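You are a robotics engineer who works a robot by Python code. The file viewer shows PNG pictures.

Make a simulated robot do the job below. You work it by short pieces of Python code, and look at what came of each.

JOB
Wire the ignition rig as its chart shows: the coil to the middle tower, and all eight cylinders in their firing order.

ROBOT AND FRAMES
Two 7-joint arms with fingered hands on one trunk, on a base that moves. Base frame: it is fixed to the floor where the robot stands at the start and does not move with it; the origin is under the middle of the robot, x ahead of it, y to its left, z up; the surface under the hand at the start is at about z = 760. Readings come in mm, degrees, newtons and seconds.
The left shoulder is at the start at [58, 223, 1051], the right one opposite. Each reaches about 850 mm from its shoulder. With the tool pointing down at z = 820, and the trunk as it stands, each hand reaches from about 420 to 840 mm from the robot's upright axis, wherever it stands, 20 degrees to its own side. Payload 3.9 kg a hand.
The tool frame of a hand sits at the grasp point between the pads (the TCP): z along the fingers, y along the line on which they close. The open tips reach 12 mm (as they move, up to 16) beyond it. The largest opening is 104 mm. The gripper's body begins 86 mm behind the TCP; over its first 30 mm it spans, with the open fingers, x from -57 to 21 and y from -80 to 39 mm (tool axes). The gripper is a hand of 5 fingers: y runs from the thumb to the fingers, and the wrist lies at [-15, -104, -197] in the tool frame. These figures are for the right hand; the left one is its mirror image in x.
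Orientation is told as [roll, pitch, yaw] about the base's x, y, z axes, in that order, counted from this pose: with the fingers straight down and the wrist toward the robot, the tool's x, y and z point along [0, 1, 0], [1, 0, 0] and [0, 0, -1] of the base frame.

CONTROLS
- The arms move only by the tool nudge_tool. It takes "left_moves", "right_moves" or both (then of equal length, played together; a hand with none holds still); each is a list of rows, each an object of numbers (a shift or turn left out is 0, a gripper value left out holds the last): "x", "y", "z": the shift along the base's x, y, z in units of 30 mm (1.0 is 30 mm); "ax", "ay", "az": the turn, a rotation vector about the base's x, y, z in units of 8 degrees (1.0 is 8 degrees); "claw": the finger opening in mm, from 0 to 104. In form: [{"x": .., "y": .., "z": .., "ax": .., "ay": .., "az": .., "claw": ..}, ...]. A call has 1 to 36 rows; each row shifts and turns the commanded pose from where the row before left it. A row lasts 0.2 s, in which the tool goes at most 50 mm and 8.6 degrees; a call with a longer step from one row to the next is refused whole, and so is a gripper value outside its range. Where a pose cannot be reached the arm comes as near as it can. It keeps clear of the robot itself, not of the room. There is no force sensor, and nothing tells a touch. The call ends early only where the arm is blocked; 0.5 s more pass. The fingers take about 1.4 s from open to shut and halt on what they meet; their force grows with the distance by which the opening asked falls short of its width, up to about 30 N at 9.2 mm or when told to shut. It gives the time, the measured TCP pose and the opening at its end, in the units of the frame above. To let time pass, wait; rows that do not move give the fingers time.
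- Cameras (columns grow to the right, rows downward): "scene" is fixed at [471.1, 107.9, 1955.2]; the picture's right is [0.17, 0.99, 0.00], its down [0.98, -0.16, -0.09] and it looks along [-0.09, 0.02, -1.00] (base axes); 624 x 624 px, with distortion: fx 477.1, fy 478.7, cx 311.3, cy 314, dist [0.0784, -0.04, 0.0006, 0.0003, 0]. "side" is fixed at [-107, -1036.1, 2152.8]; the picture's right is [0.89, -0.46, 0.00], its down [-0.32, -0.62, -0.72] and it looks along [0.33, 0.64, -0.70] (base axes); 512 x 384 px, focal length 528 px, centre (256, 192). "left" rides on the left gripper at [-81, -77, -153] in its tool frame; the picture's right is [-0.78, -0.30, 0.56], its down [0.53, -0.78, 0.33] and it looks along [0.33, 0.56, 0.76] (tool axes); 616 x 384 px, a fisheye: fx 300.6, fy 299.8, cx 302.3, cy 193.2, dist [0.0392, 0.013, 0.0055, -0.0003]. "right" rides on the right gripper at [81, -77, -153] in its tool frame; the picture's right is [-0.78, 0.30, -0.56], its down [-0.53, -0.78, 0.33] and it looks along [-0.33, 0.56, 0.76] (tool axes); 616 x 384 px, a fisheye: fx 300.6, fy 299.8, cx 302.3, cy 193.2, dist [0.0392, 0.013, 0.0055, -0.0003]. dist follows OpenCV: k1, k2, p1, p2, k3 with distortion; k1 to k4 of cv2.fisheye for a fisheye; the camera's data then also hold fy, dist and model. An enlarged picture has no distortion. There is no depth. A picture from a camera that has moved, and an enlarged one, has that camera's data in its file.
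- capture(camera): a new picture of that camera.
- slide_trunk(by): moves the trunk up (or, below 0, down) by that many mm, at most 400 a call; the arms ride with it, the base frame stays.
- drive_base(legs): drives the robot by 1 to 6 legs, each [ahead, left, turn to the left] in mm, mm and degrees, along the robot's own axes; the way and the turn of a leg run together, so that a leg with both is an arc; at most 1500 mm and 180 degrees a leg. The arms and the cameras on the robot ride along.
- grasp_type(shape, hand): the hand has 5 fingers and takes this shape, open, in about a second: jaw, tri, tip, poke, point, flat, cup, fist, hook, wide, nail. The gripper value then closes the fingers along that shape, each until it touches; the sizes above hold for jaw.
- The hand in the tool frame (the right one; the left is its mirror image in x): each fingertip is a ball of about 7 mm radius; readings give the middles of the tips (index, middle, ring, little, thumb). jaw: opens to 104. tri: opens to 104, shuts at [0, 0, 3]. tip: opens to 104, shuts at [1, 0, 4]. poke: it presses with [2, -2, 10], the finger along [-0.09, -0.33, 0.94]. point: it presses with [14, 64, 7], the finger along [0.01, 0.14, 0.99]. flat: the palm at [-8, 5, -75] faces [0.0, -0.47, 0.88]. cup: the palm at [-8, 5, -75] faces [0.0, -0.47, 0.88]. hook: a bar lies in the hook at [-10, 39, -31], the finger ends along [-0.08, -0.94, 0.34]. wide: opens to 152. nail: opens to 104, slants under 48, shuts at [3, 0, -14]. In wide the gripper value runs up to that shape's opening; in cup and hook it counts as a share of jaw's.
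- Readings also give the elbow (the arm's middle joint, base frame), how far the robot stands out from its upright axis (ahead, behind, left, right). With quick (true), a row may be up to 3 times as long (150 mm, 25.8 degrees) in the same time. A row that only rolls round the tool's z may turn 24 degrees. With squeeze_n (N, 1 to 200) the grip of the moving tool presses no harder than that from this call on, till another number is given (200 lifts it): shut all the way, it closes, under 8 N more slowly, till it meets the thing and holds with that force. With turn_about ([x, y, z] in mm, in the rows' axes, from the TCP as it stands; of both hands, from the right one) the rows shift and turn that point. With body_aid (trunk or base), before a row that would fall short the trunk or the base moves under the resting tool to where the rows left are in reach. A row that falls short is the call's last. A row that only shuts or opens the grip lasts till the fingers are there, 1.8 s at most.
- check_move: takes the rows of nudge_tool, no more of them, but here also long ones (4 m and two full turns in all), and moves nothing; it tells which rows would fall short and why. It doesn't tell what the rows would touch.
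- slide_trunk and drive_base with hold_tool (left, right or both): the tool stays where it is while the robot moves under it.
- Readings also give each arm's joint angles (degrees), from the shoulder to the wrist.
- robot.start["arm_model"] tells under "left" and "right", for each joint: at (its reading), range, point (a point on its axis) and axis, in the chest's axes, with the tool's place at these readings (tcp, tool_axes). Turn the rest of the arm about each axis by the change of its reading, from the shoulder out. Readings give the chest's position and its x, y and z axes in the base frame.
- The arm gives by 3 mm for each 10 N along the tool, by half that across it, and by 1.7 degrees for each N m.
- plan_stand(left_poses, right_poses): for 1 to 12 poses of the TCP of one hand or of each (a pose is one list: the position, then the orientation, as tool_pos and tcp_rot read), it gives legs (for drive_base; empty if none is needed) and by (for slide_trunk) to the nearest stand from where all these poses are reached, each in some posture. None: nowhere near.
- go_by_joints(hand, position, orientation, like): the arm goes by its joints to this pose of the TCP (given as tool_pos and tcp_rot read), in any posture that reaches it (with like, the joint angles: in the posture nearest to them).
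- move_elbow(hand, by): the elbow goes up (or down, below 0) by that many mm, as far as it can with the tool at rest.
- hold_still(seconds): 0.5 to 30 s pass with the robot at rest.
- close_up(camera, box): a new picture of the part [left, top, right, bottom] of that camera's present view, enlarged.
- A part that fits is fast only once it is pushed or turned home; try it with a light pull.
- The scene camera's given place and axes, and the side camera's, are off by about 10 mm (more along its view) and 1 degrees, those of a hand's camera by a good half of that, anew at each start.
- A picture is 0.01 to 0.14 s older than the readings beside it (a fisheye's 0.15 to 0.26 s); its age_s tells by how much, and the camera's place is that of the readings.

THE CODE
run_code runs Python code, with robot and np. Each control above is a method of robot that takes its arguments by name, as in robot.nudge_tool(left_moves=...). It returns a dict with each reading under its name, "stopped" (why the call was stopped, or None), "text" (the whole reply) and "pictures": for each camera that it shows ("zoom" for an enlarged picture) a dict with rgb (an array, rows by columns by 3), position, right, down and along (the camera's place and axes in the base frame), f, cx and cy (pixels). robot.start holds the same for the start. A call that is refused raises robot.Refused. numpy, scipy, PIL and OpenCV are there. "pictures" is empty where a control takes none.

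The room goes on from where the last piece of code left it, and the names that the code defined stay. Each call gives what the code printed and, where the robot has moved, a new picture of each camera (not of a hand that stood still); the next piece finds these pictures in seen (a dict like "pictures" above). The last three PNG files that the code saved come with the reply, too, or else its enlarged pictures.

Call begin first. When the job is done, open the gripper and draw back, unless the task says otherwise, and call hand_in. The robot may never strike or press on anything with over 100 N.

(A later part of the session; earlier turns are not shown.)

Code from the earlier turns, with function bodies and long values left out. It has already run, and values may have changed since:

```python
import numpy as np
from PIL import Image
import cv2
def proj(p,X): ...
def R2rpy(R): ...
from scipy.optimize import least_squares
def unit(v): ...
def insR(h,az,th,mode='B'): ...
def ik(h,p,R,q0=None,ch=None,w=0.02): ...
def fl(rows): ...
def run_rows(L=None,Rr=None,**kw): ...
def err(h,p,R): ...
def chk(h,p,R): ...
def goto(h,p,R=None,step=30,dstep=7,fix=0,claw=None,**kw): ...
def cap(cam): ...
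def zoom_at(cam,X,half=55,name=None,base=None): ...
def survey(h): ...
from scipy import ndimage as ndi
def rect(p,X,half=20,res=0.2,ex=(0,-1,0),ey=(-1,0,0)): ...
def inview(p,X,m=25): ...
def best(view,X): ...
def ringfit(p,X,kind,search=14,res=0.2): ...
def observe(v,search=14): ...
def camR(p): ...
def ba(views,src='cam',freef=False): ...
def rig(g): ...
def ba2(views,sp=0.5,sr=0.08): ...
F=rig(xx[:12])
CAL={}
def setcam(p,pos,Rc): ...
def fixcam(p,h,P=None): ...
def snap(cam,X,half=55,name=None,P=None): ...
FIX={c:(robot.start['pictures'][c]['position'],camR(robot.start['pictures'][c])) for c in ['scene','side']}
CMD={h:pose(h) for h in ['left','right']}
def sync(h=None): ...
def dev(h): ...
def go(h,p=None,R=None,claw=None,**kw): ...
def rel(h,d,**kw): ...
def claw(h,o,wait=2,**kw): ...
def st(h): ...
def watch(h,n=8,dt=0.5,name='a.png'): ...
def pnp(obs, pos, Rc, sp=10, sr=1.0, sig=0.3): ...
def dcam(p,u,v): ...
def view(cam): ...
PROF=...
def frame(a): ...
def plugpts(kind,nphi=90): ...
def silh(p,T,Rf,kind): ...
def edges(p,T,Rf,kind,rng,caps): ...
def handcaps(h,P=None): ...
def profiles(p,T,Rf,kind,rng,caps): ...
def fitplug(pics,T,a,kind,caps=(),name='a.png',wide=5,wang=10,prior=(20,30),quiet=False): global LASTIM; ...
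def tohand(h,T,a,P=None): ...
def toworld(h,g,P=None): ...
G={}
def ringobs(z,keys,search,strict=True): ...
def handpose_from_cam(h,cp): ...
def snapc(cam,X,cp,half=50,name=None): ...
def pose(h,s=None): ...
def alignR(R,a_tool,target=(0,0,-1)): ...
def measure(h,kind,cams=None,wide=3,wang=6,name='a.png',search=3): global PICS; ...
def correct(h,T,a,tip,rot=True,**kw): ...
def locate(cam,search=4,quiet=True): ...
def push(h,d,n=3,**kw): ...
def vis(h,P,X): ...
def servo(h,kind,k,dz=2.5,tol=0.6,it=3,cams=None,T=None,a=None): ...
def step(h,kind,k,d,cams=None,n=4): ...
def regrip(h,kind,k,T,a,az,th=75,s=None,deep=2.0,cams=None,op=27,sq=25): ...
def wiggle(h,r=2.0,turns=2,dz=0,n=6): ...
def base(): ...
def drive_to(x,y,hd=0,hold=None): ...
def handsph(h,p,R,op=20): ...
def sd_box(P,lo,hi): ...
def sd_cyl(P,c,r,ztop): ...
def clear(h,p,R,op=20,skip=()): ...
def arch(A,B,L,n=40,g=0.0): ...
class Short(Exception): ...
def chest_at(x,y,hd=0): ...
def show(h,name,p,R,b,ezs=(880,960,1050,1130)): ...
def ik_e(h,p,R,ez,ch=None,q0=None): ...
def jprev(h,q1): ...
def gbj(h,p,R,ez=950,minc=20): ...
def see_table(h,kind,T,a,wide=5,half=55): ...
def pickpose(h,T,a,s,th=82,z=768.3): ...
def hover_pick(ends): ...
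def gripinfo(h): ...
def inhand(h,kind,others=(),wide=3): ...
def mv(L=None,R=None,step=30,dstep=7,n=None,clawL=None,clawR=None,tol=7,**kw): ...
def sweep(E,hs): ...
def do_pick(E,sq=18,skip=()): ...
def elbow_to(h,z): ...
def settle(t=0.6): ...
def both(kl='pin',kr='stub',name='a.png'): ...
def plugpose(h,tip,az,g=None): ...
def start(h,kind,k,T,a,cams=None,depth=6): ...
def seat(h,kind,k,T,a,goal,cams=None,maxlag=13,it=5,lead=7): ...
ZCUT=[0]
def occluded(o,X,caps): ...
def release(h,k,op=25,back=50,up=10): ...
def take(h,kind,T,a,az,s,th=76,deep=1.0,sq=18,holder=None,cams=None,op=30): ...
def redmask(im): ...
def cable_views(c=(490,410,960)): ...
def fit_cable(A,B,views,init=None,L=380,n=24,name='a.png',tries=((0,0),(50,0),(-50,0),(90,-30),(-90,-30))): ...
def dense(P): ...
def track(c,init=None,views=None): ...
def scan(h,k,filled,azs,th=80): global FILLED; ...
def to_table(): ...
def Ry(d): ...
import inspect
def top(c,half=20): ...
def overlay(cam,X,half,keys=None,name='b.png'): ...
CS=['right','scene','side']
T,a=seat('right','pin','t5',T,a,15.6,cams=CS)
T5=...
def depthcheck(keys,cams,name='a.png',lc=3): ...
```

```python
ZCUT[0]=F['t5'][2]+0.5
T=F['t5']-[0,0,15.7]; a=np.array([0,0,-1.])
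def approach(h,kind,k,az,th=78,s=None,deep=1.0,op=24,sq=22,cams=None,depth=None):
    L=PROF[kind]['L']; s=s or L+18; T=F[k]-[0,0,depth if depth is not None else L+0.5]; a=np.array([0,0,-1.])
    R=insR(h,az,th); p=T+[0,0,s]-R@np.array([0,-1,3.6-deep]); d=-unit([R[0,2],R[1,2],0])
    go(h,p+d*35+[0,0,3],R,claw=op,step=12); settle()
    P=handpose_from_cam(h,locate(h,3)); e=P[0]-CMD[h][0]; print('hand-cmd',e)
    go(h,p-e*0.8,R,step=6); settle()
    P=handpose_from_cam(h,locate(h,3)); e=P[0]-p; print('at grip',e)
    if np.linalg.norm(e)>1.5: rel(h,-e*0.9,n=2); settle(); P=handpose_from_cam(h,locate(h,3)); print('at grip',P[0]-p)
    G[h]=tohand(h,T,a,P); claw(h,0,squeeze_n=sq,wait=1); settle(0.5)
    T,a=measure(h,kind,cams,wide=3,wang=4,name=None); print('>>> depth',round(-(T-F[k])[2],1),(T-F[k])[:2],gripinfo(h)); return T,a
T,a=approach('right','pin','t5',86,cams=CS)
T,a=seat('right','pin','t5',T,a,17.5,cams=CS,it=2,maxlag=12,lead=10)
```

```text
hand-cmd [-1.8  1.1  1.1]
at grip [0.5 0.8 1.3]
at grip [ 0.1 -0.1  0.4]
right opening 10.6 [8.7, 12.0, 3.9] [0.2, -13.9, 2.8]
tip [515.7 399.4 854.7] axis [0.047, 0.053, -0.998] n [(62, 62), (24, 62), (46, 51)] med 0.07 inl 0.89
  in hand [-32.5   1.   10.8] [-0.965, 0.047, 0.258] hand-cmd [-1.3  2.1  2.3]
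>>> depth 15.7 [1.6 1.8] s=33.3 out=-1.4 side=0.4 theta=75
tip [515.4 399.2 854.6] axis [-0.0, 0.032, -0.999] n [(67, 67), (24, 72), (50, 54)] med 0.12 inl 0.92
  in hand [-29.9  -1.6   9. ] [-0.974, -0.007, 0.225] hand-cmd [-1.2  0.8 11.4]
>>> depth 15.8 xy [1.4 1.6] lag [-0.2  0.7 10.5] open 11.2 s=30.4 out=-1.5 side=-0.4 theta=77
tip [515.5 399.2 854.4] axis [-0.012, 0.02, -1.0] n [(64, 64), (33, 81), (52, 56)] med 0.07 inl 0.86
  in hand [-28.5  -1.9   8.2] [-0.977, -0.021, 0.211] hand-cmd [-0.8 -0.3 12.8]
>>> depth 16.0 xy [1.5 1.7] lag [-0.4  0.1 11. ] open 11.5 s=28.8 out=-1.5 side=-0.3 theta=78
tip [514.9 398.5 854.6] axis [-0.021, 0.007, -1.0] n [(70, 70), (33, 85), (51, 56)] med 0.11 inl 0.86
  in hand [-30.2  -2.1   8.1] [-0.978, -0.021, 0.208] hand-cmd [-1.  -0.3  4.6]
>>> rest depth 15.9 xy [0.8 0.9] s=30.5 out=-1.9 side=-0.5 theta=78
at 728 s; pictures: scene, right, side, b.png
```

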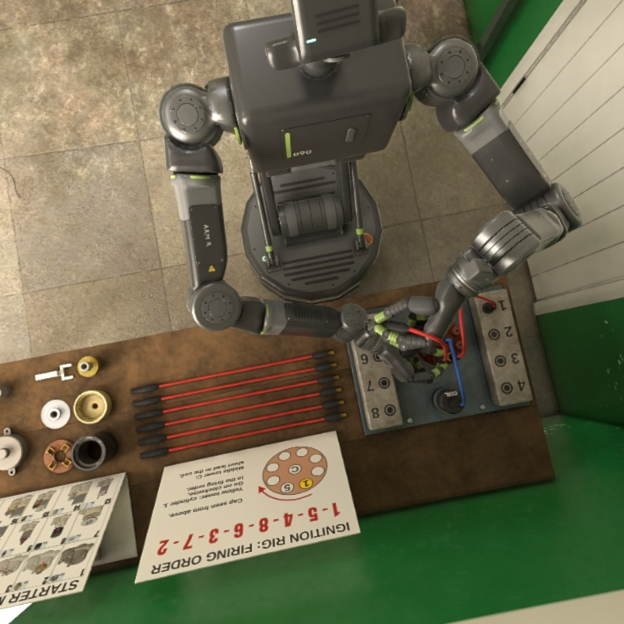

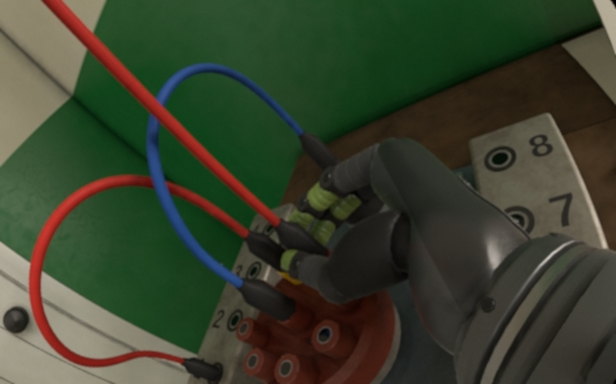

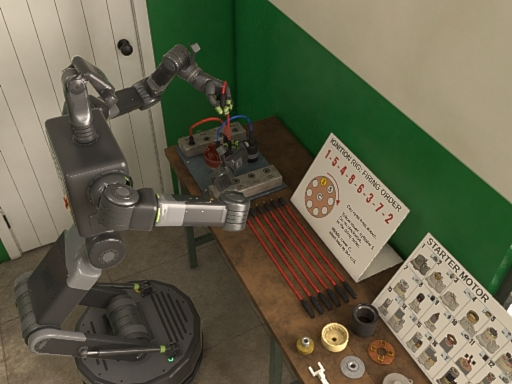

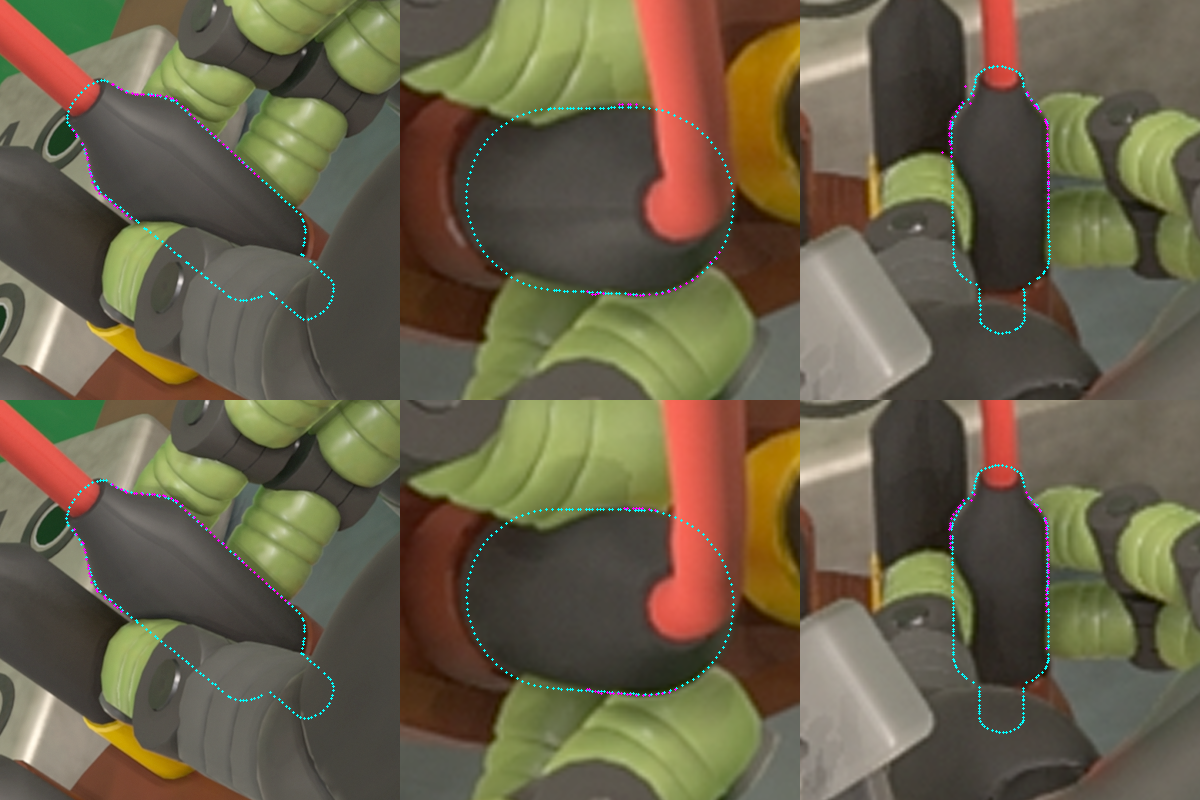

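```python
release('right','t5',op=25,back=70,up=10); ZCUT[0]=0
go('right',[450,120,980],insR('right',90,72),step=20); elbow_to('right',890)
go('left',[425,232,1100],insR('left',-90,72),step=12,dstep=4); elbow_to('left',980); settle()
inhand('left','stub',['right'],wide=4); i1=LASTIM
claw('left',0,squeeze_n=7,wait=2); settle()
inhand('left','stub',['right'],wide=4); Image.fromarray(np.vstack([i1,LASTIM])).save('a.png'); st('left'); st('right')
```

```text
right opening 26.5 [8.5, 18.9, 4.5] [0.3, -21.2, 2.6]
right elbow [169.5, -300.7, 1112.2] [ 79.  64. -98. 118. 156.   5.  -1.]
left elbow [192.6, 643.5, 981.3] [ 45.  42. -34. 129.  56. -50.  93.]
  in hand left [ 9.1 -3.6 16.3] [0.652, 0.001, 0.758] s=15.6 out=1.4 side=-2.6 theta=41
left opening 8.4 [-7.6, 4.6, 3.3] [0.4, -13.2, 1.9]
  in hand left [ 8.2 -4.3 17.8] [0.651, -0.032, 0.758] s=16.3 out=2.9 side=-2.8 theta=41
left cmd [ 425.  232. 1100.] [-72.   0.   0.] dev [-0.7 -1.1  1.2] [0.1 0.2 0.2] open 8.1 tips [-7.6, 4.6, 3.3] [0.4, -13.2, 1.9] q [45, 42, -34, 129, 56, -50, 93] elb [193, 644, 981]
right cmd [450. 120. 980.] [72.  0.  0.] dev [1.7 3.6 0.9] [ 0.2  0.2 -0.1] open 26.5 tips [8.5, 18.9, 4.5] [0.3, -21.2, 2.6] q [77, 64, -97, 118, 155, 4, -1] elb [168, -299, 1113]
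at 743 s; pictures: scene, right, left, side, a.png
```

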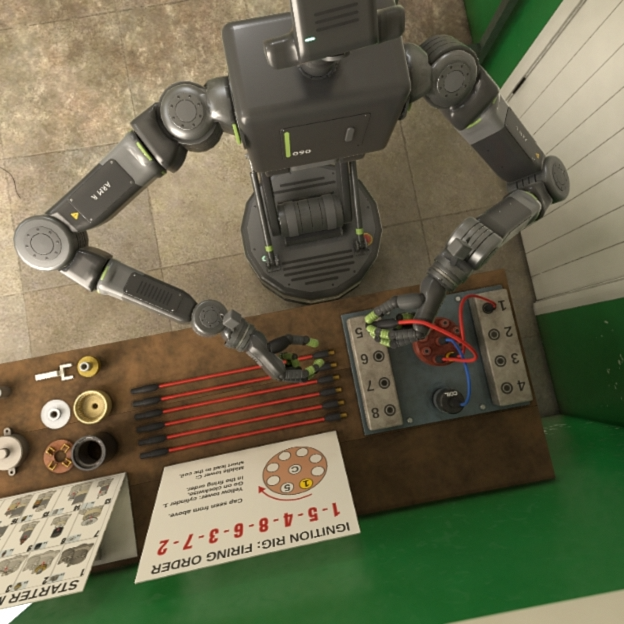

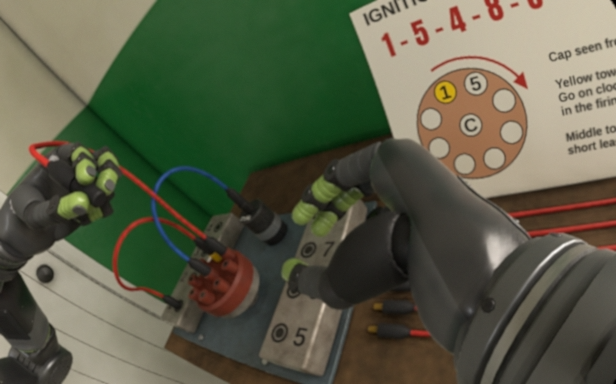

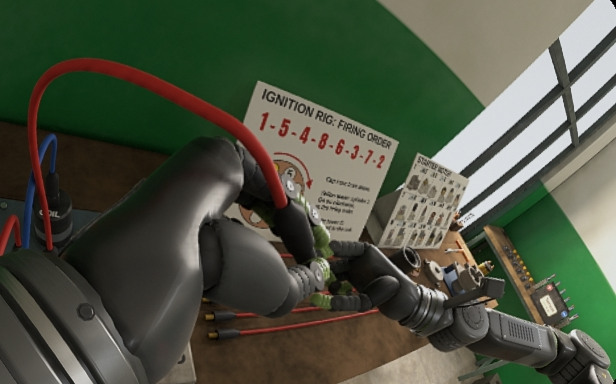

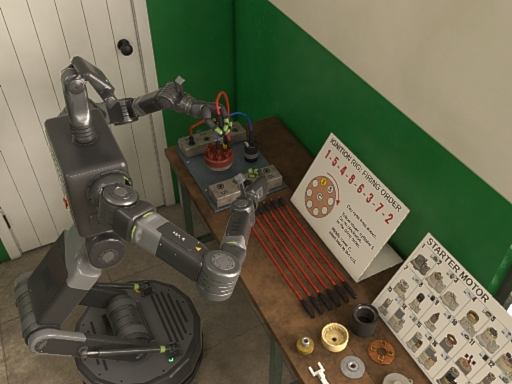

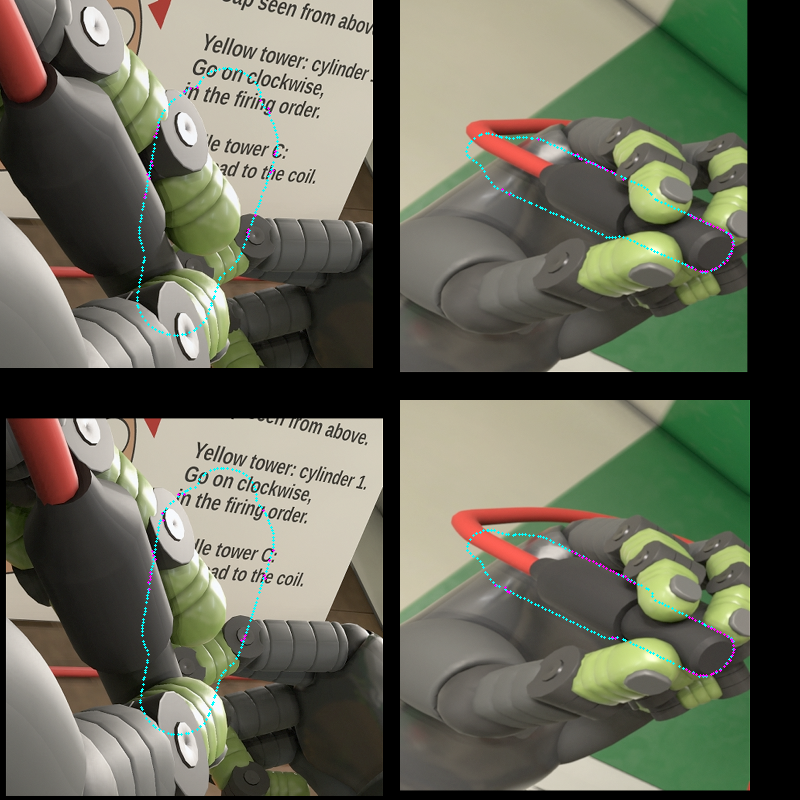

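```python
G['left']=(np.array([5,-2,15.]),unit([0.33,0,0.94]))
inhand('left','stub',['right'],wide=4); Image.fromarray(LASTIM).save('a.png')
for z,az,th in [(1050,-70,80),(1000,-55,85),(960,-50,85),(930,-55,80),(930,-80,72)]:
    p,R=np.array([425,232,z]),insR('left',az,th); print(z,az,clear('left',p,R,op=8)); show('left','ho',p,R,(-8,208),ezs=(880,930,980))
gbj('right',[450,110,980],insR('right',90,72),ez=890)
```

```text
in hand left [10.1 -2.9 11.9] [0.44, -0.113, 0.891] s=12.0 out=-5.3 side=-0.5 theta=27
1050 -70 [('cab1', 78.1), ('cabb', 109.1), ('C', 136.4), ('t5', 149.7)]
left ho [20, 27, -30, 137, 14, -54, 107] e0 m7 el[120, 572, 880] | [30, 38, -42, 137, 7, -52, 126] e0 m7 el[149, 627, 930] | [42, 46, -56, 137, 0, -51, 141] e0 m7 el[174, 658, 980]
1000 -55 [('cab1', 95.8), ('t8', 112.8), ('t6', 113.0), ('cabb', 118.5)]
left ho [18, 30, -49, 134, -29, -56, 141] e0 m10 el[104, 583, 880] | [33, 38, -65, 134, -32, -64, 157] e0 m10 el[158, 620, 930] | [49, 41, -82, 134, -32, -71, 169] e0 m3 el[201, 635, 980]
960 -50 [('t6', 93.7), ('t8', 94.1), ('headR', 96.7), ('cap', 97.2)]
left ho [18, 30, -57, 129, -42, -59, 152] e0 m15 el[102, 584, 880] | [36, 37, -76, 129, -41, -71, 166] e0 m6 el[167, 613, 930] | [45, 38, -85, 129, -40, -76, 172] e0 m0 el[195, 619, 957]
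930 -55 [('headR', 73.8), ('t6', 76.7), ('t8', 77.2), ('cap', 77.3)]
left ho [15, 32, -53, 128, -35, -52, 145] e0 m16 el[86, 593, 880] | [33, 39, -72, 128, -37, -62, 162] e0 m10 el[150, 626, 930] | [46, 41, -87, 128, -37, -69, 172] e0 m0 el[193, 634, 970]
930 -80 [('t8', 50.7), ('t6', 58.0), ('cab1', 58.8), ('cap', 61.7)]
left ho [12, 32, -30, 124, 30, -36, 84] e0 m20 el[76, 597, 880] | [24, 43, -47, 124, 14, -30, 111] e0 m20 el[115, 647, 930] | [38, 50, -65, 124, -3, -29, 137] e0 m20 el[151, 673, 980]
like [ 16.  32.  -9. 117.  73. -51.  49.] e 0.0 margin 27 clear (('headR', 179.7), array([451., 125., 982.]))
right cmd [450. 110. 980.] [72.  0.  0.] dev [-0.  -0.4  1.2] [0.  0.1 0. ] open 26.5 tips [8.5, 18.9, 4.5] [0.3, -21.2, 2.6] q [24, 50, -28, 118, 78, -31, 57] elb [105, -261, 960]
at 745 s; pictures: scene, right, side, a.png
```

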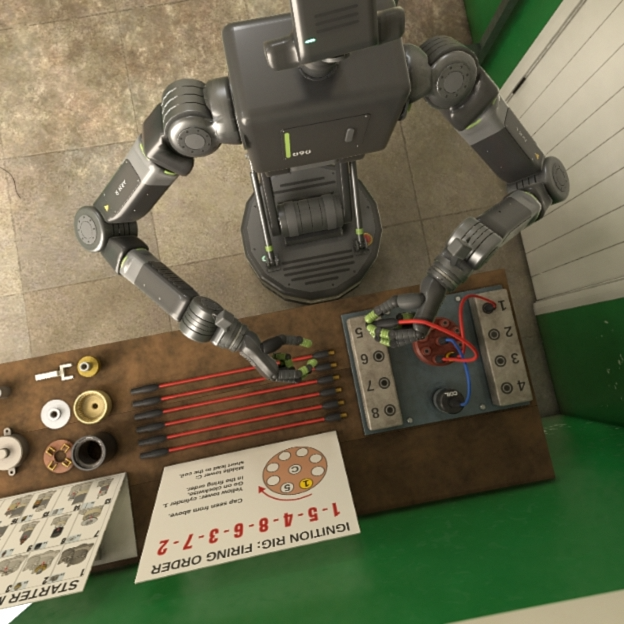

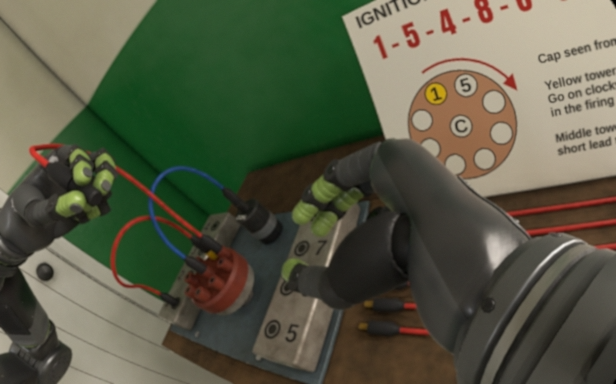

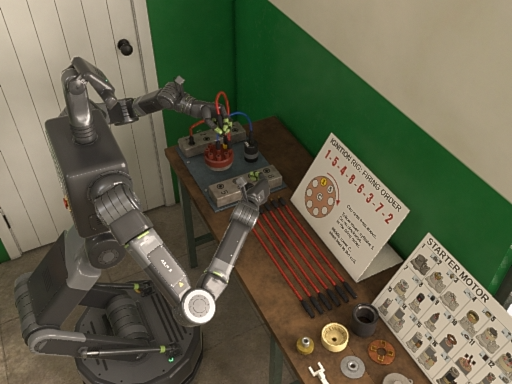

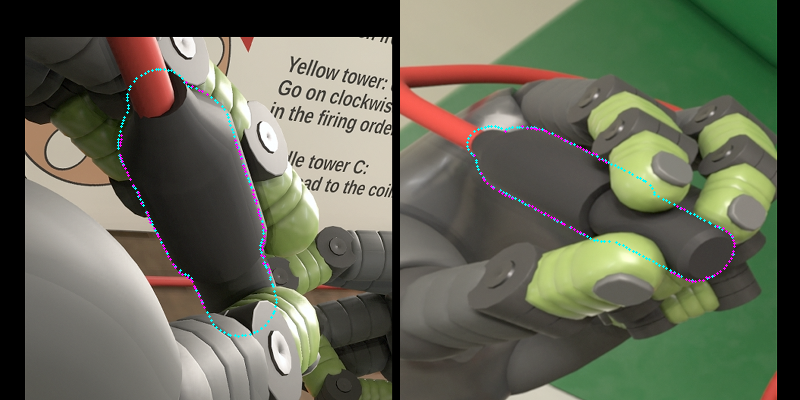

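```python
claw('left',0,squeeze_n=9,wait=1)
elbow_to('left',920)
go('left',[425,222,1030],insR('left',-65,82),step=10,dstep=3); settle()
def refit(h,kind,others,ths,s0=12):
    # try several in-grip angles, keep the best
    P=pose(h); best=None; sg=1 if h=='left' else -1
    T,a=toworld(h,G[h],P); c=P[0]+P[1]@np.array([-sg*22,0,-12.])
    pics=[snap(k,c,43 if k in('side','scene') else 65) for k in [h]+list(others)]
    for th in ths:
        at=np.array([sg*np.sin(np.radians(th)),0,np.cos(np.radians(th))]); g=(np.array([0,-1,2.])+at*s0,at)
        import io,contextlib
        f=io.StringIO()
        with contextlib.redirect_stdout(f): T,a=fitplug(pics,*toworld(h,g,P),kind,caps=handcaps(h,P),name=None,wide=4,wang=7)
        t=f.getvalue(); n=eval(t.split(' n ')[1].split(' med')[0]); inl=float(t.split('inl')[1]); sc=sum(x[0] for x in n)*inl
        if best is None or sc>best[0]: best=(sc,T,a,LASTIM,n,inl)
    G[h]=tohand(h,best[1],best[2],P); print(h,best[4],best[5],gripinfo(h),'world axis',np.round(best[2],2)); Image.fromarray(best[3]).save('a.png'); return best[1],best[2]
refit('left','stub',['right'],[27,42,57,72]); st('left')
```

```text
left opening 8.5 [-8.1, 2.9, 2.9] [-0.1, -13.9, 1.5]
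left elbow [186.2, 578.1, 925.1] [ 36.  28. -20. 129.  56. -64.  81.]
left [(66, 109), (80, 116)] 0.89 s=9.7 out=-5.3 side=-3.1 theta=24 world axis [ 0.3 -0.8 -0.5]
left cmd [ 425.  222. 1030.] [-82.   0.  25.] dev [-1.9  0.1  0.9] [-0.1 -0.   0.1] open 7.7 tips [-6.7, 4.0, 2.4] [-0.7, -14.1, 2.4] q [9, 12, -25, 137, 6, -53, 95] elb [67, 490, 836]
at 751 s; pictures: scene, left, side, a.png
```

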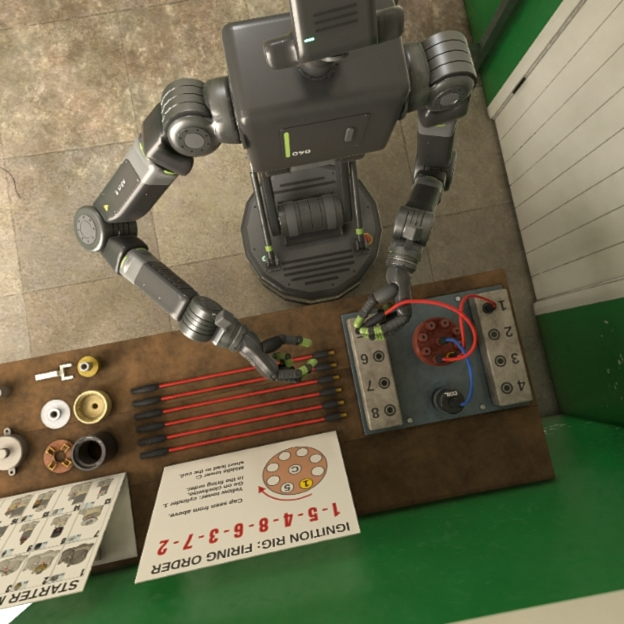

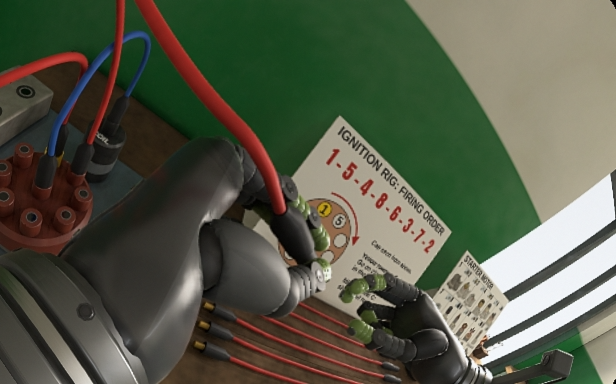

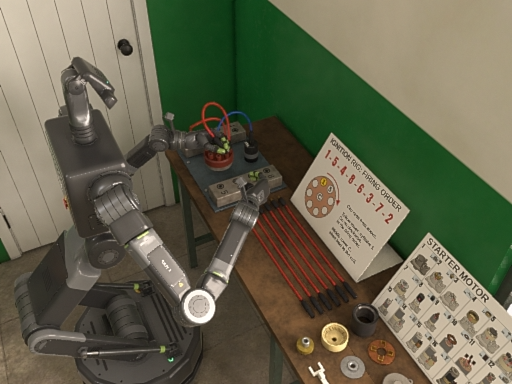

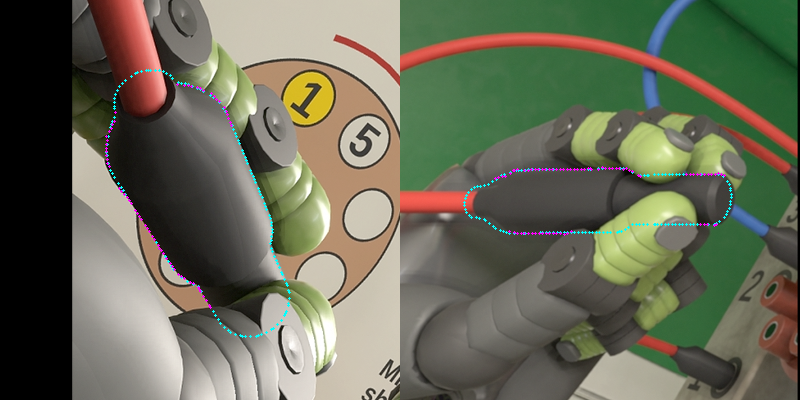

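```python
claw('left',0,squeeze_n=14,wait=1)
for az in (-70,-50,-30,0):
    R=insR('left',az,72); p=F['w5']+[0,0,17]-R@np.array([0,-1,3.]); print(az,clear('left',p,R,op=20,skip=('w5',)))
    for b in [(-8,208),(-80,120)]: show('left',str(b),p,R,b,ezs=(850,900,950))
```

```text
left opening 7.0 [-6.3, 2.4, 2.2] [0.0, -12.8, 3.2]
-70 [('headR', 0.9), ('cap', 13.7), ('t6', 19.0), ('t8', 26.4)]
left (-8, 208) [-7, 21, -18, 116, 33, -24, 63] e0 m19 el[-20, 544, 850] | [6, 40, -40, 116, -15, -20, 127] e0 m15 el[40, 633, 900] | [23, 50, -64, 116, -39, -28, 164] e0 m8 el[98, 671, 950]
left (-80, 120) [2, 21, -4, 102, 66, -33, 33] e0 m28 el[-44, 459, 850] | [8, 39, -24, 102, 59, -15, 57] e0 m10 el[-21, 543, 900] | [18, 51, -44, 102, -9, -6, 137] e0 m1 el[12, 587, 950]
-50 [('headR', 0.9), ('cap', 36.1), ('table', 40.9), ('t8', 41.8)]
left (-8, 208) [-6, 22, -33, 120, -36, -36, 130] e0 m24 el[-22, 543, 850] | [15, 39, -61, 120, -44, -54, 159] e0 m13 el[76, 625, 900] | [33, 44, -83, 120, -43, -65, 172] e0 m0 el[140, 643, 942]
left (-80, 120) [-2, 22, -15, 111, -3, -25, 102] e0 m20 el[-68, 460, 850] | [8, 40, -36, 111, -29, -32, 146] e0 m26 el[-22, 544, 900] | [23, 50, -58, 111, -37, -40, 169] e0 m3 el[26, 583, 950]
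-30 [('headR', 0.9), ('table', 40.9), ('cap', 49.0), ('t8', 55.7)]
left (-8, 208) [8, 23, -57, 117, -55, -73, 154] e0 m18 el[48, 542, 850] | [31, 31, -83, 117, -44, -91, 170] e0 m2 el[152, 580, 900] | [35, 31, -87, 117, -42, -93, 172] e1 m0 el[166, 581, 909]
left (-80, 120) [3, 23, -32, 112, -44, -51, 144] e0 m28 el[-45, 459, 850] | [19, 37, -56, 112, -41, -66, 163] e0 m9 el[25, 529, 900] | [30, 42, -71, 113, -37, -73, 172] e0 m0 el[64, 548, 933]
0 [('headR', 0.9), ('table', 40.9), ('cap', 66.2), ('t8', 71.4)]
left (-8, 208) [-9, -17, -34, 100, -92, -71, 154] e0 m6 el[-36, 323, 850] | [-13, -23, -29, 100, -98, -64, 154] e0 m0 el[-52, 294, 865] | [-13, -23, -29, 100, -98, -64, 154] e0 m0 el[-52, 294, 865]
left (-80, 120) [-3, -20, -14, 101, -85, -53, 145] e0 m3 el[-72, 225, 850] | [33, 22, -70, 101, -40, -106, 172] e0 m0 el[101, 447, 890] | [33, 22, -70, 101, -40, -107, 172] e1 m0 el[102, 447, 891]
at 752 s; pictures: scene, side
```

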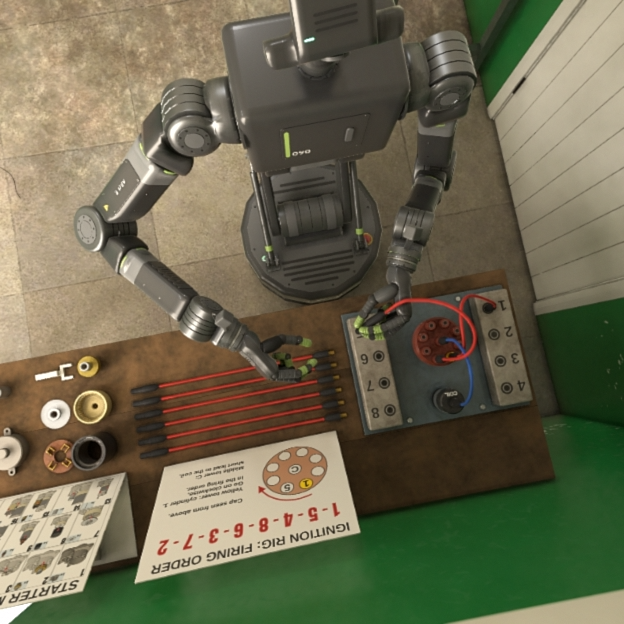

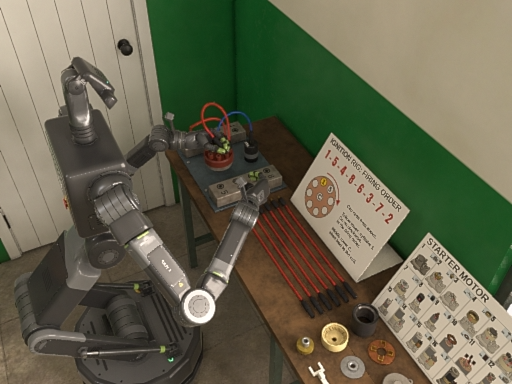

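```python
src=inspect.getsource(fit_cable).replace("def fit_cable(A,B,views,init=None,","def fit_cable2(A,ta,B,tb,views,init=None,").replace("np.vstack([[0,0,ds],d,[0,0,-ds]])","np.vstack([ds*np.array(ta),d,ds*np.array(tb)])")
exec(src)
go('left',[425,215,990],insR('left',-65,84),step=10,dstep=3); go('right',[440,100,1030],insR('right',90,65),step=20); settle(1)
T,a=refit('left','stub',['right'],[24,35]); 
A=F['t5']+[0,0,40]; B=T-a*68
views=[snap('scene',np.array([440,350,1020.]),100),snap('side',np.array([440,350,1020.]),60),view('left'),view('right')]
from scipy.interpolate import CubicHermiteSpline
hs=CubicHermiteSpline([0,1],[A,B],[[0,0,650],a*450]); init=hs(np.linspace(0,1,25))
Pc=fit_cable2(A,[0,0,1],B,a,views,init=init,name='b.png'); print(np.round(Pc[-8:]))
```

```text
left [(91, 103), (101, 111)] 0.74 s=11.7 out=-5.0 side=-2.5 theta=23 world axis [ 0.3 -0.8 -0.5]
[[514, 398, 910], [515, 398, 959], [511, 406, 1007], [488, 403, 1050], [446, 401, 1072], [408, 377, 1064], [391, 335, 1050], [388, 292, 1037], [403, 258, 1013]] 150
[[ 395.  350. 1054.]
 [ 391.  335. 1050.]
 [ 388.  321. 1046.]
 [ 387.  306. 1042.]
 [ 388.  292. 1037.]
 [ 392.  280. 1030.]
 [ 397.  269. 1021.]
 [ 403.  258. 1013.]]
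at 756 s; pictures: scene, right, left, side, a.png, b.png
```

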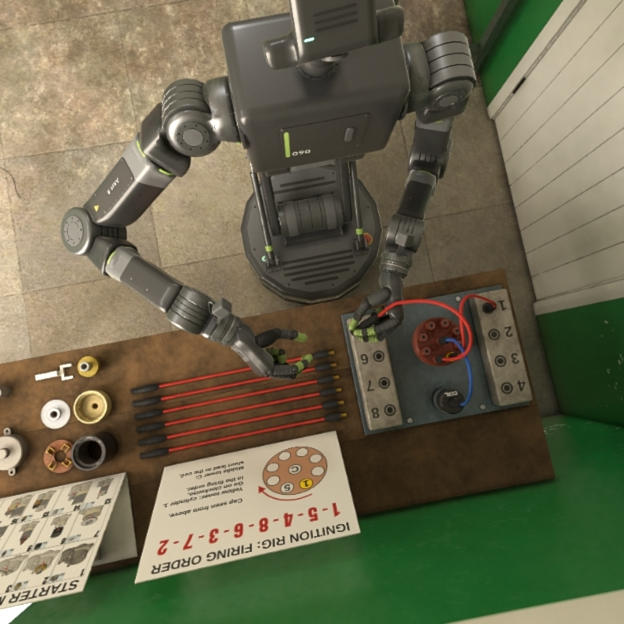

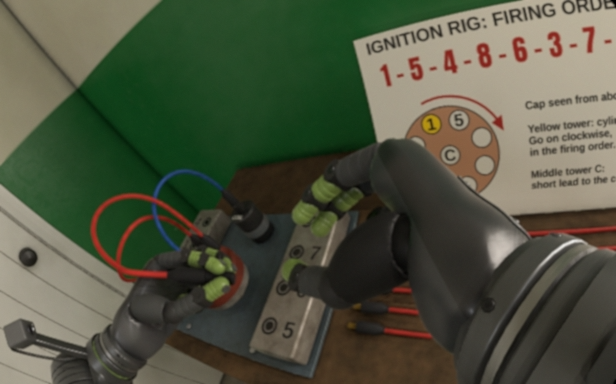

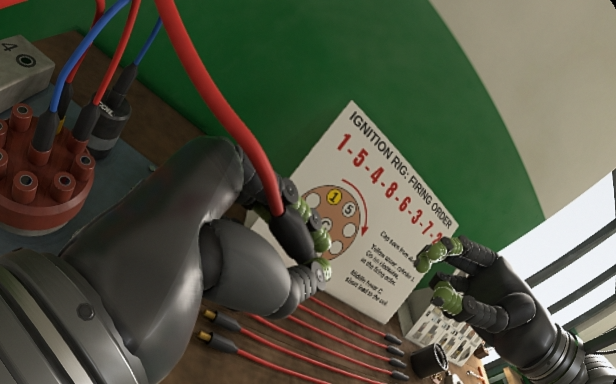

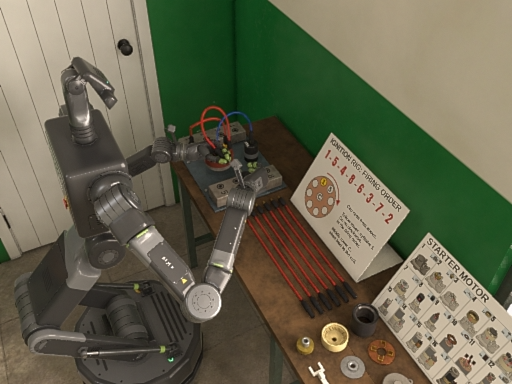

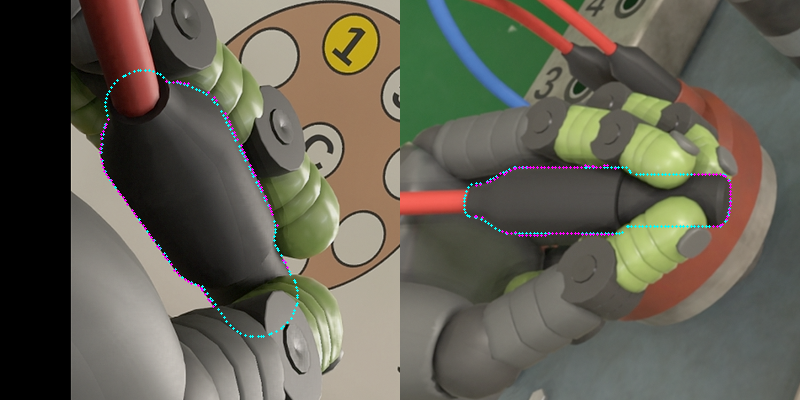

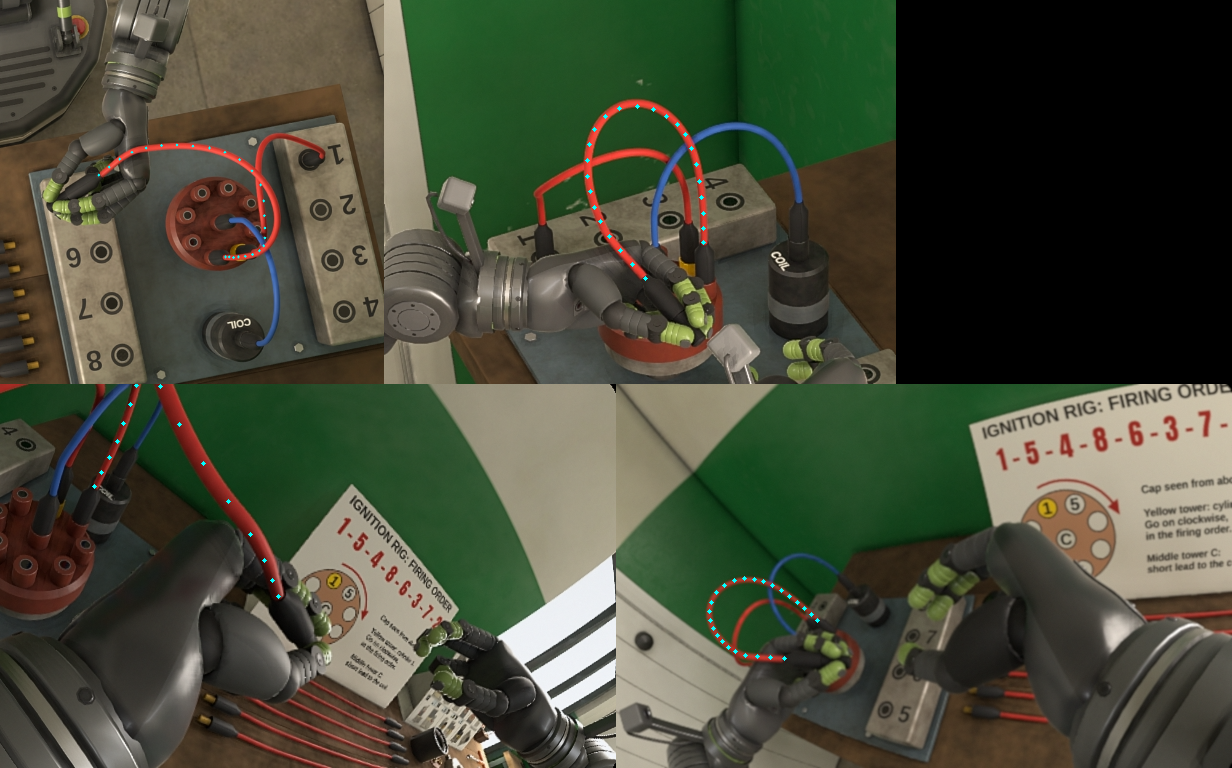

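```python
def redness(rgb):
    f=np.asarray(rgb,float); return (f[...,0]-np.maximum(f[...,1],f[...,2]))/(f.sum(-1)/3+25)
def fitcab(pics,X,t,half=18,rng=9,name='a.png',rad=3.2):
    X=np.array(X,float); t=unit(t); RM=[ndi.gaussian_filter(redness(p['rgb']),1.0) for p in pics]; k=np.zeros(3)
    for it,rg in enumerate((rng,4,3)):
        e1=unit(np.cross(t,[0.3,0.2,1] if abs(t[2])<0.8 else [1,0,0])); e2=np.cross(t,e1); ss=np.linspace(-half,half,13); E=[]
        P=X+ss[:,None]*t+0.5*ss[:,None]**2*k
        for p,M in zip(pics,RM):
            uv=proj(p,P); tg=proj(p,P+t)-uv; nn=np.stack([-tg[:,1],tg[:,0]],1); nn/=np.linalg.norm(nn,axis=1)[:,None]; px=p['f']/np.linalg.norm(X-p['position']); ts=np.arange(-rg-rad-2,rg+rad+2,0.1); e=[]
            for i in range(len(ss)):
                q=uv[i]+nn[i]*(ts*px)[:,None]; v=ndi.map_coordinates(M,[q[:,1],q[:,0]],order=1,mode='constant'); 
                if v.max()<0.5: continue
                lab,n=ndi.label(v>0.55*v.max()); c=[]
                for j in range(1,n+1):
                    w=np.where(lab==j)[0]
                    if w[0]>0 and w[-1]<len(ts)-1 and 1.5*rad<0.1*len(w)<2.7*rad: c.append(ts[w].mean())
                if c: o=min(c,key=abs); e.append((ss[i],uv[i]+nn[i]*o*px,nn[i]))
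            E.append((e,px))
        def up(x): return X+x[0]*e1+x[1]*e2,unit(t+x[2]*e1+x[3]*e2),k+(x[4]*e1+x[5]*e2)/100
        def res(x):
            Xn,tn,kn=up(x); o=[]
            for p,(e,px) in zip(pics,E):
                if e: s_=np.array([z[0] for z in e])[:,None]; o.append(((proj(p,Xn+s_*tn+0.5*s_**2*kn)-np.array([z[1] for z in e]))*np.array([z[2] for z in e])).sum(1)/px)
            return np.concatenate(o+[x[:2]*0.02,x[2:4]*1.0,kn*20])
        s=least_squares(res,np.zeros(6),loss='soft_l1',f_scale=0.3); X,t,k=up(s.x)
    ims=[]; P=X+ss[:,None]*t+0.5*ss[:,None]**2*k
    for p,(e,px) in zip(pics,E):
        im=np.clip(255*(np.asarray(p['rgb'])/255.)**0.75,0,255).astype(np.uint8).copy()
        for q in proj(p,P): cv2.circle(im,(int(q[0]),int(q[1])),3,(0,255,255),-1)
        for z in e: cv2.circle(im,(int(z[1][0]),int(z[1][1])),2,(0,0,255),-1)
        ims.append(cv2.resize(im,(400,400)))
    global LASTIM; LASTIM=np.hstack(ims)
    if name: Image.fromarray(LASTIM).save(name)
    print('cable',X,np.round(t,2).tolist(),[len(e) for e,_ in E],'med',np.median(abs(s.fun[:-7])).round(2)); return X,t
def hh(PL,PR,opL=10,opR=20):
    A,ra=handsph('left',*PL,opL); B,rb=handsph('right',*PR,opR); D=np.linalg.norm(A[:,None]-B[None],axis=2)-ra[:,None]-rb[None]; i,j=np.unravel_index(D.argmin(),D.shape)
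    return round(float(D.min()),1),np.round((A[i]-PL[0])@PL[1]).tolist(),np.round((B[j]-PR[0])@PR[1]).tolist()
X,t=Pc[-5],unit(Pc[-4]-Pc[-6])
X,t=fitcab([snap('left',X,70),snap('right',X,45),snap('side',X,43),snap('scene',X,40)],X,t)
def cabpose(h,X,t,az,th=80,deep=0):
    R=alignR(np.eye(3),np.array([0,0,-1.]),t)@insR(h,az,th); return X-R@np.array([0,-1,3.2-deep]),R
for az in (70,90,110):
  for th in (70,85,100):
    p,R=cabpose('right',X,t,az,th); print(az,th,R2rpy(R),hh(pose('left'),(p,R))); 
show('right','cab',*cabpose('right',X,t,90,90),(-8,208),ezs=(900,980,1060,1130))
```

```text
cable [ 387.2  306.4 1041.4] [-0.06, -0.97, -0.23] [13, 8, 13, 13] med 0.29
70 70 [ -5.9 -16.1  -7.4] (-3.4, [-81.0, -80.0, -160.0], [-15.0, -55.0, -130.0])
70 85 [  9.1 -16.1  -7.4] (-4.8, [-81.0, -77.0, -153.0], [0.0, -42.0, -73.0])
70 100 [ 24.1 -16.1  -7.4] (1.0, [-81.0, -77.0, -153.0], [-0.0, -42.0, -60.0])
90 70 [-6.5  3.3 -2.6] (11.4, [-8.0, 20.0, -88.0], [-9.0, 17.0, 4.0])
90 85 [ 8.5  3.3 -2.6] (9.1, [-8.0, 20.0, -88.0], [-9.0, 17.0, 4.0])
90 100 [23.5  3.3 -2.6] (6.9, [-8.0, 20.0, -88.0], [-9.0, 17.0, 4.0])
110 70 [-5.3 22.7  2.4] (5.2, [-8.0, 20.0, -88.0], [-9.0, 17.0, 4.0])
110 85 [ 9.7 22.7  2.4] (3.1, [-8.0, 20.0, -88.0], [-9.0, 17.0, 4.0])
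110 100 [24.7 22.7  2.4] (1.1, [-8.0, 20.0, -88.0], [-9.0, 17.0, 4.0])
right cab [74, 0, -58, 110, 41, -115, 88] e4 m0 el[325, -1, 1061] | [75, 0, -58, 110, 42, -115, 89] e2 m0 el[327, -1, 1066] | [76, 1, -59, 110, 43, -115, 90] e0 m0 el[328, -2, 1071] | [87, 6, -69, 110, 54, -105, 99] e0 m10 el[338, -30, 1130]
at 756 s; pictures: a.png
```

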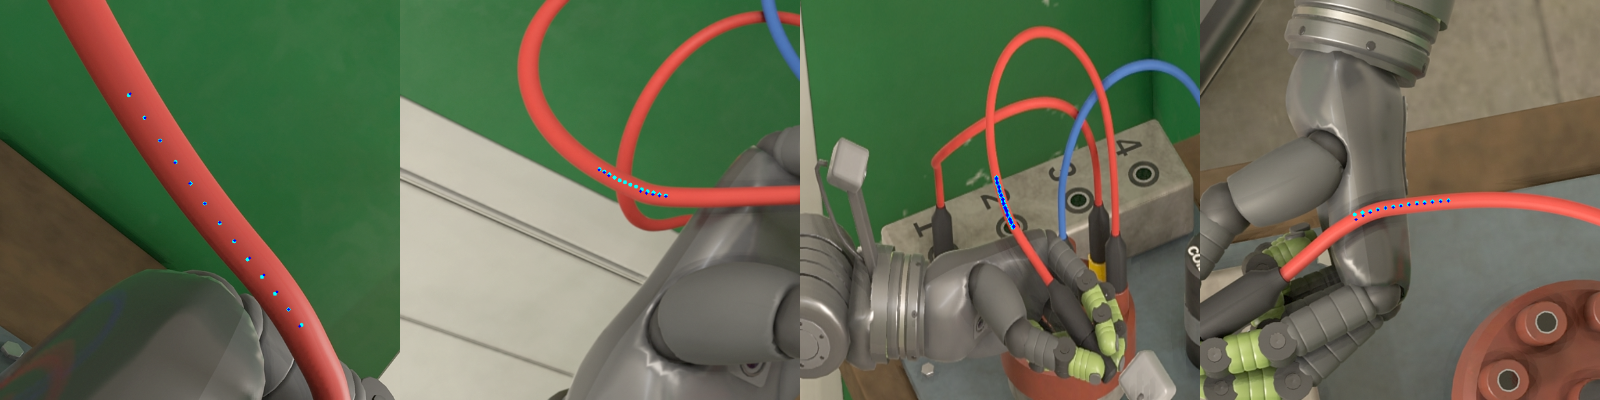

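```python
p,R=cabpose('right',X,t,90,98)
for b in [(-8,208),(-70,208),(-70,150),(-100,180),(-60,260)]:
    show('right',str(b),p,R,b,ezs=(980,1060,1130,1180))
    show('left',str(b),*CMD['left'],b,ezs=(860,920))
```

```text
right (-8, 208) [66, -1, -51, 115, 34, -115, 85] e1 m0 el[309, 4, 1018] | [74, 5, -59, 115, 43, -109, 94] e0 m6 el[325, -27, 1060] | [87, 11, -71, 115, 54, -97, 104] e0 m18 el[335, -60, 1130] | [97, 14, -80, 115, 60, -89, 110] e0 m26 el[333, -73, 1180]
left (-8, 208) [12, 25, -37, 132, -9, -42, 119] e0 m12 el[75, 559, 860] | [28, 39, -57, 132, -22, -48, 148] e0 m12 el[137, 622, 920]
right (-70, 208) [56, -12, -35, 103, 14, -114, 59] e0 m1 el[214, 66, 980] | [74, 5, -56, 103, 41, -102, 84] e0 m13 el[263, -28, 1060] | [87, 12, -71, 103, 54, -90, 95] e0 m25 el[273, -63, 1130] | [97, 14, -81, 103, 61, -82, 100] e0 m33 el[271, -75, 1180]
left (-70, 208) [18, 20, -33, 121, 1, -38, 111] e0 m23 el[48, 535, 860] | [33, 35, -52, 121, -14, -41, 143] e0 m23 el[99, 604, 920]
right (-70, 150) [55, -23, -35, 94, 4, -111, 57] e0 m0 el[195, 65, 987] | [74, -5, -56, 94, 35, -102, 83] e0 m13 el[260, -27, 1060] | [87, 2, -71, 94, 50, -91, 95] e0 m24 el[276, -63, 1130] | [97, 4, -81, 94, 59, -82, 101] e0 m27 el[276, -76, 1180]
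left (-70, 150) [13, 24, -21, 123, 17, -35, 97] e0 m21 el[20, 498, 860] | [24, 40, -40, 123, -4, -33, 134] e0 m21 el[58, 575, 920]
right (-100, 180) [55, -23, -27, 93, 1, -109, 48] e0 m0 el[164, 93, 985] | [74, -1, -54, 93, 37, -99, 79] e0 m16 el[232, -22, 1060] | [87, 6, -70, 93, 52, -88, 90] e0 m27 el[246, -60, 1130] | [97, 9, -82, 93, 61, -79, 96] e0 m32 el[245, -73, 1180]
left (-100, 180) [19, 19, -26, 116, 13, -36, 99] e0 m28 el[23, 502, 860] | [32, 35, -45, 116, -6, -34, 136] e0 m28 el[64, 580, 920]
right (-60, 260) [59, 0, -38, 112, 27, -115, 67] e0 m0 el[240, 47, 986] | [74, 14, -55, 112, 46, -102, 85] e0 m13 el[266, -28, 1060] | [87, 21, -70, 112, 57, -90, 95] e0 m25 el[271, -63, 1130] | [97, 23, -81, 112, 62, -81, 100] e0 m32 el[266, -75, 1180]
left (-60, 260) [22, 16, -42, 119, -11, -43, 120] e0 m25 el[78, 562, 860] | [38, 28, -61, 119, -20, -48, 148] e0 m24 el[140, 623, 920]
at 756 s; pictures: none, as the robot has not moved
```

```python
p,R=cabpose('right',X,t,90,96)
go('right',[420,170,1110],insR('right',90,45),step=20,claw=20); elbow_to('right',1110)
ph=p-R[:,2]*35
print([hh(pose('left'),(CMD['right'][0]*(1-f)+(ph+[0,0,15])*f,R)) for f in (0.3,0.6,1)])
go('right',ph+[0,0,15],R,step=15,dstep=5); elbow_to('right',1150); go('right',ph,R,step=8); settle()
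X,t=fitcab([snap('left',X,70),snap('right',X,55)],X,t,half=15); st('right')
```

```text
right elbow [247.2, -239.0, 1104.1] [ 78.  47. -54. 128.  66. -69.  94.]
[(85.5, [-9.0, 12.0, 4.0], [-9.0, 17.0, 4.0]), (75.8, [-81.0, -77.0, -153.0], [0.0, -28.0, -16.0]), (39.5, [-81.0, -77.0, -153.0], [0.0, -28.0, -16.0])]
right elbow [340.4, -58.8, 1158.2] [  92.   11.  -65.  113.   61. -103.  102.]
cable [ 384.9  307.  1039.5] [-0.05, -0.98, -0.21] [13, 10] med 0.04
right cmd [ 389.7  293.5 1077.3] [19.5  3.3 -2.6] dev [-0.7  0.4 -0.1] [ 0.2  0.1 -0.1] open 19.6 tips [9.4, 16.6, 3.5] [-0.4, -17.2, 3.1] q [92, 12, -69, 114, 60, -99, 103] elb [339, -64, 1162]
at 765 s; pictures: scene, right, side, a.png
```

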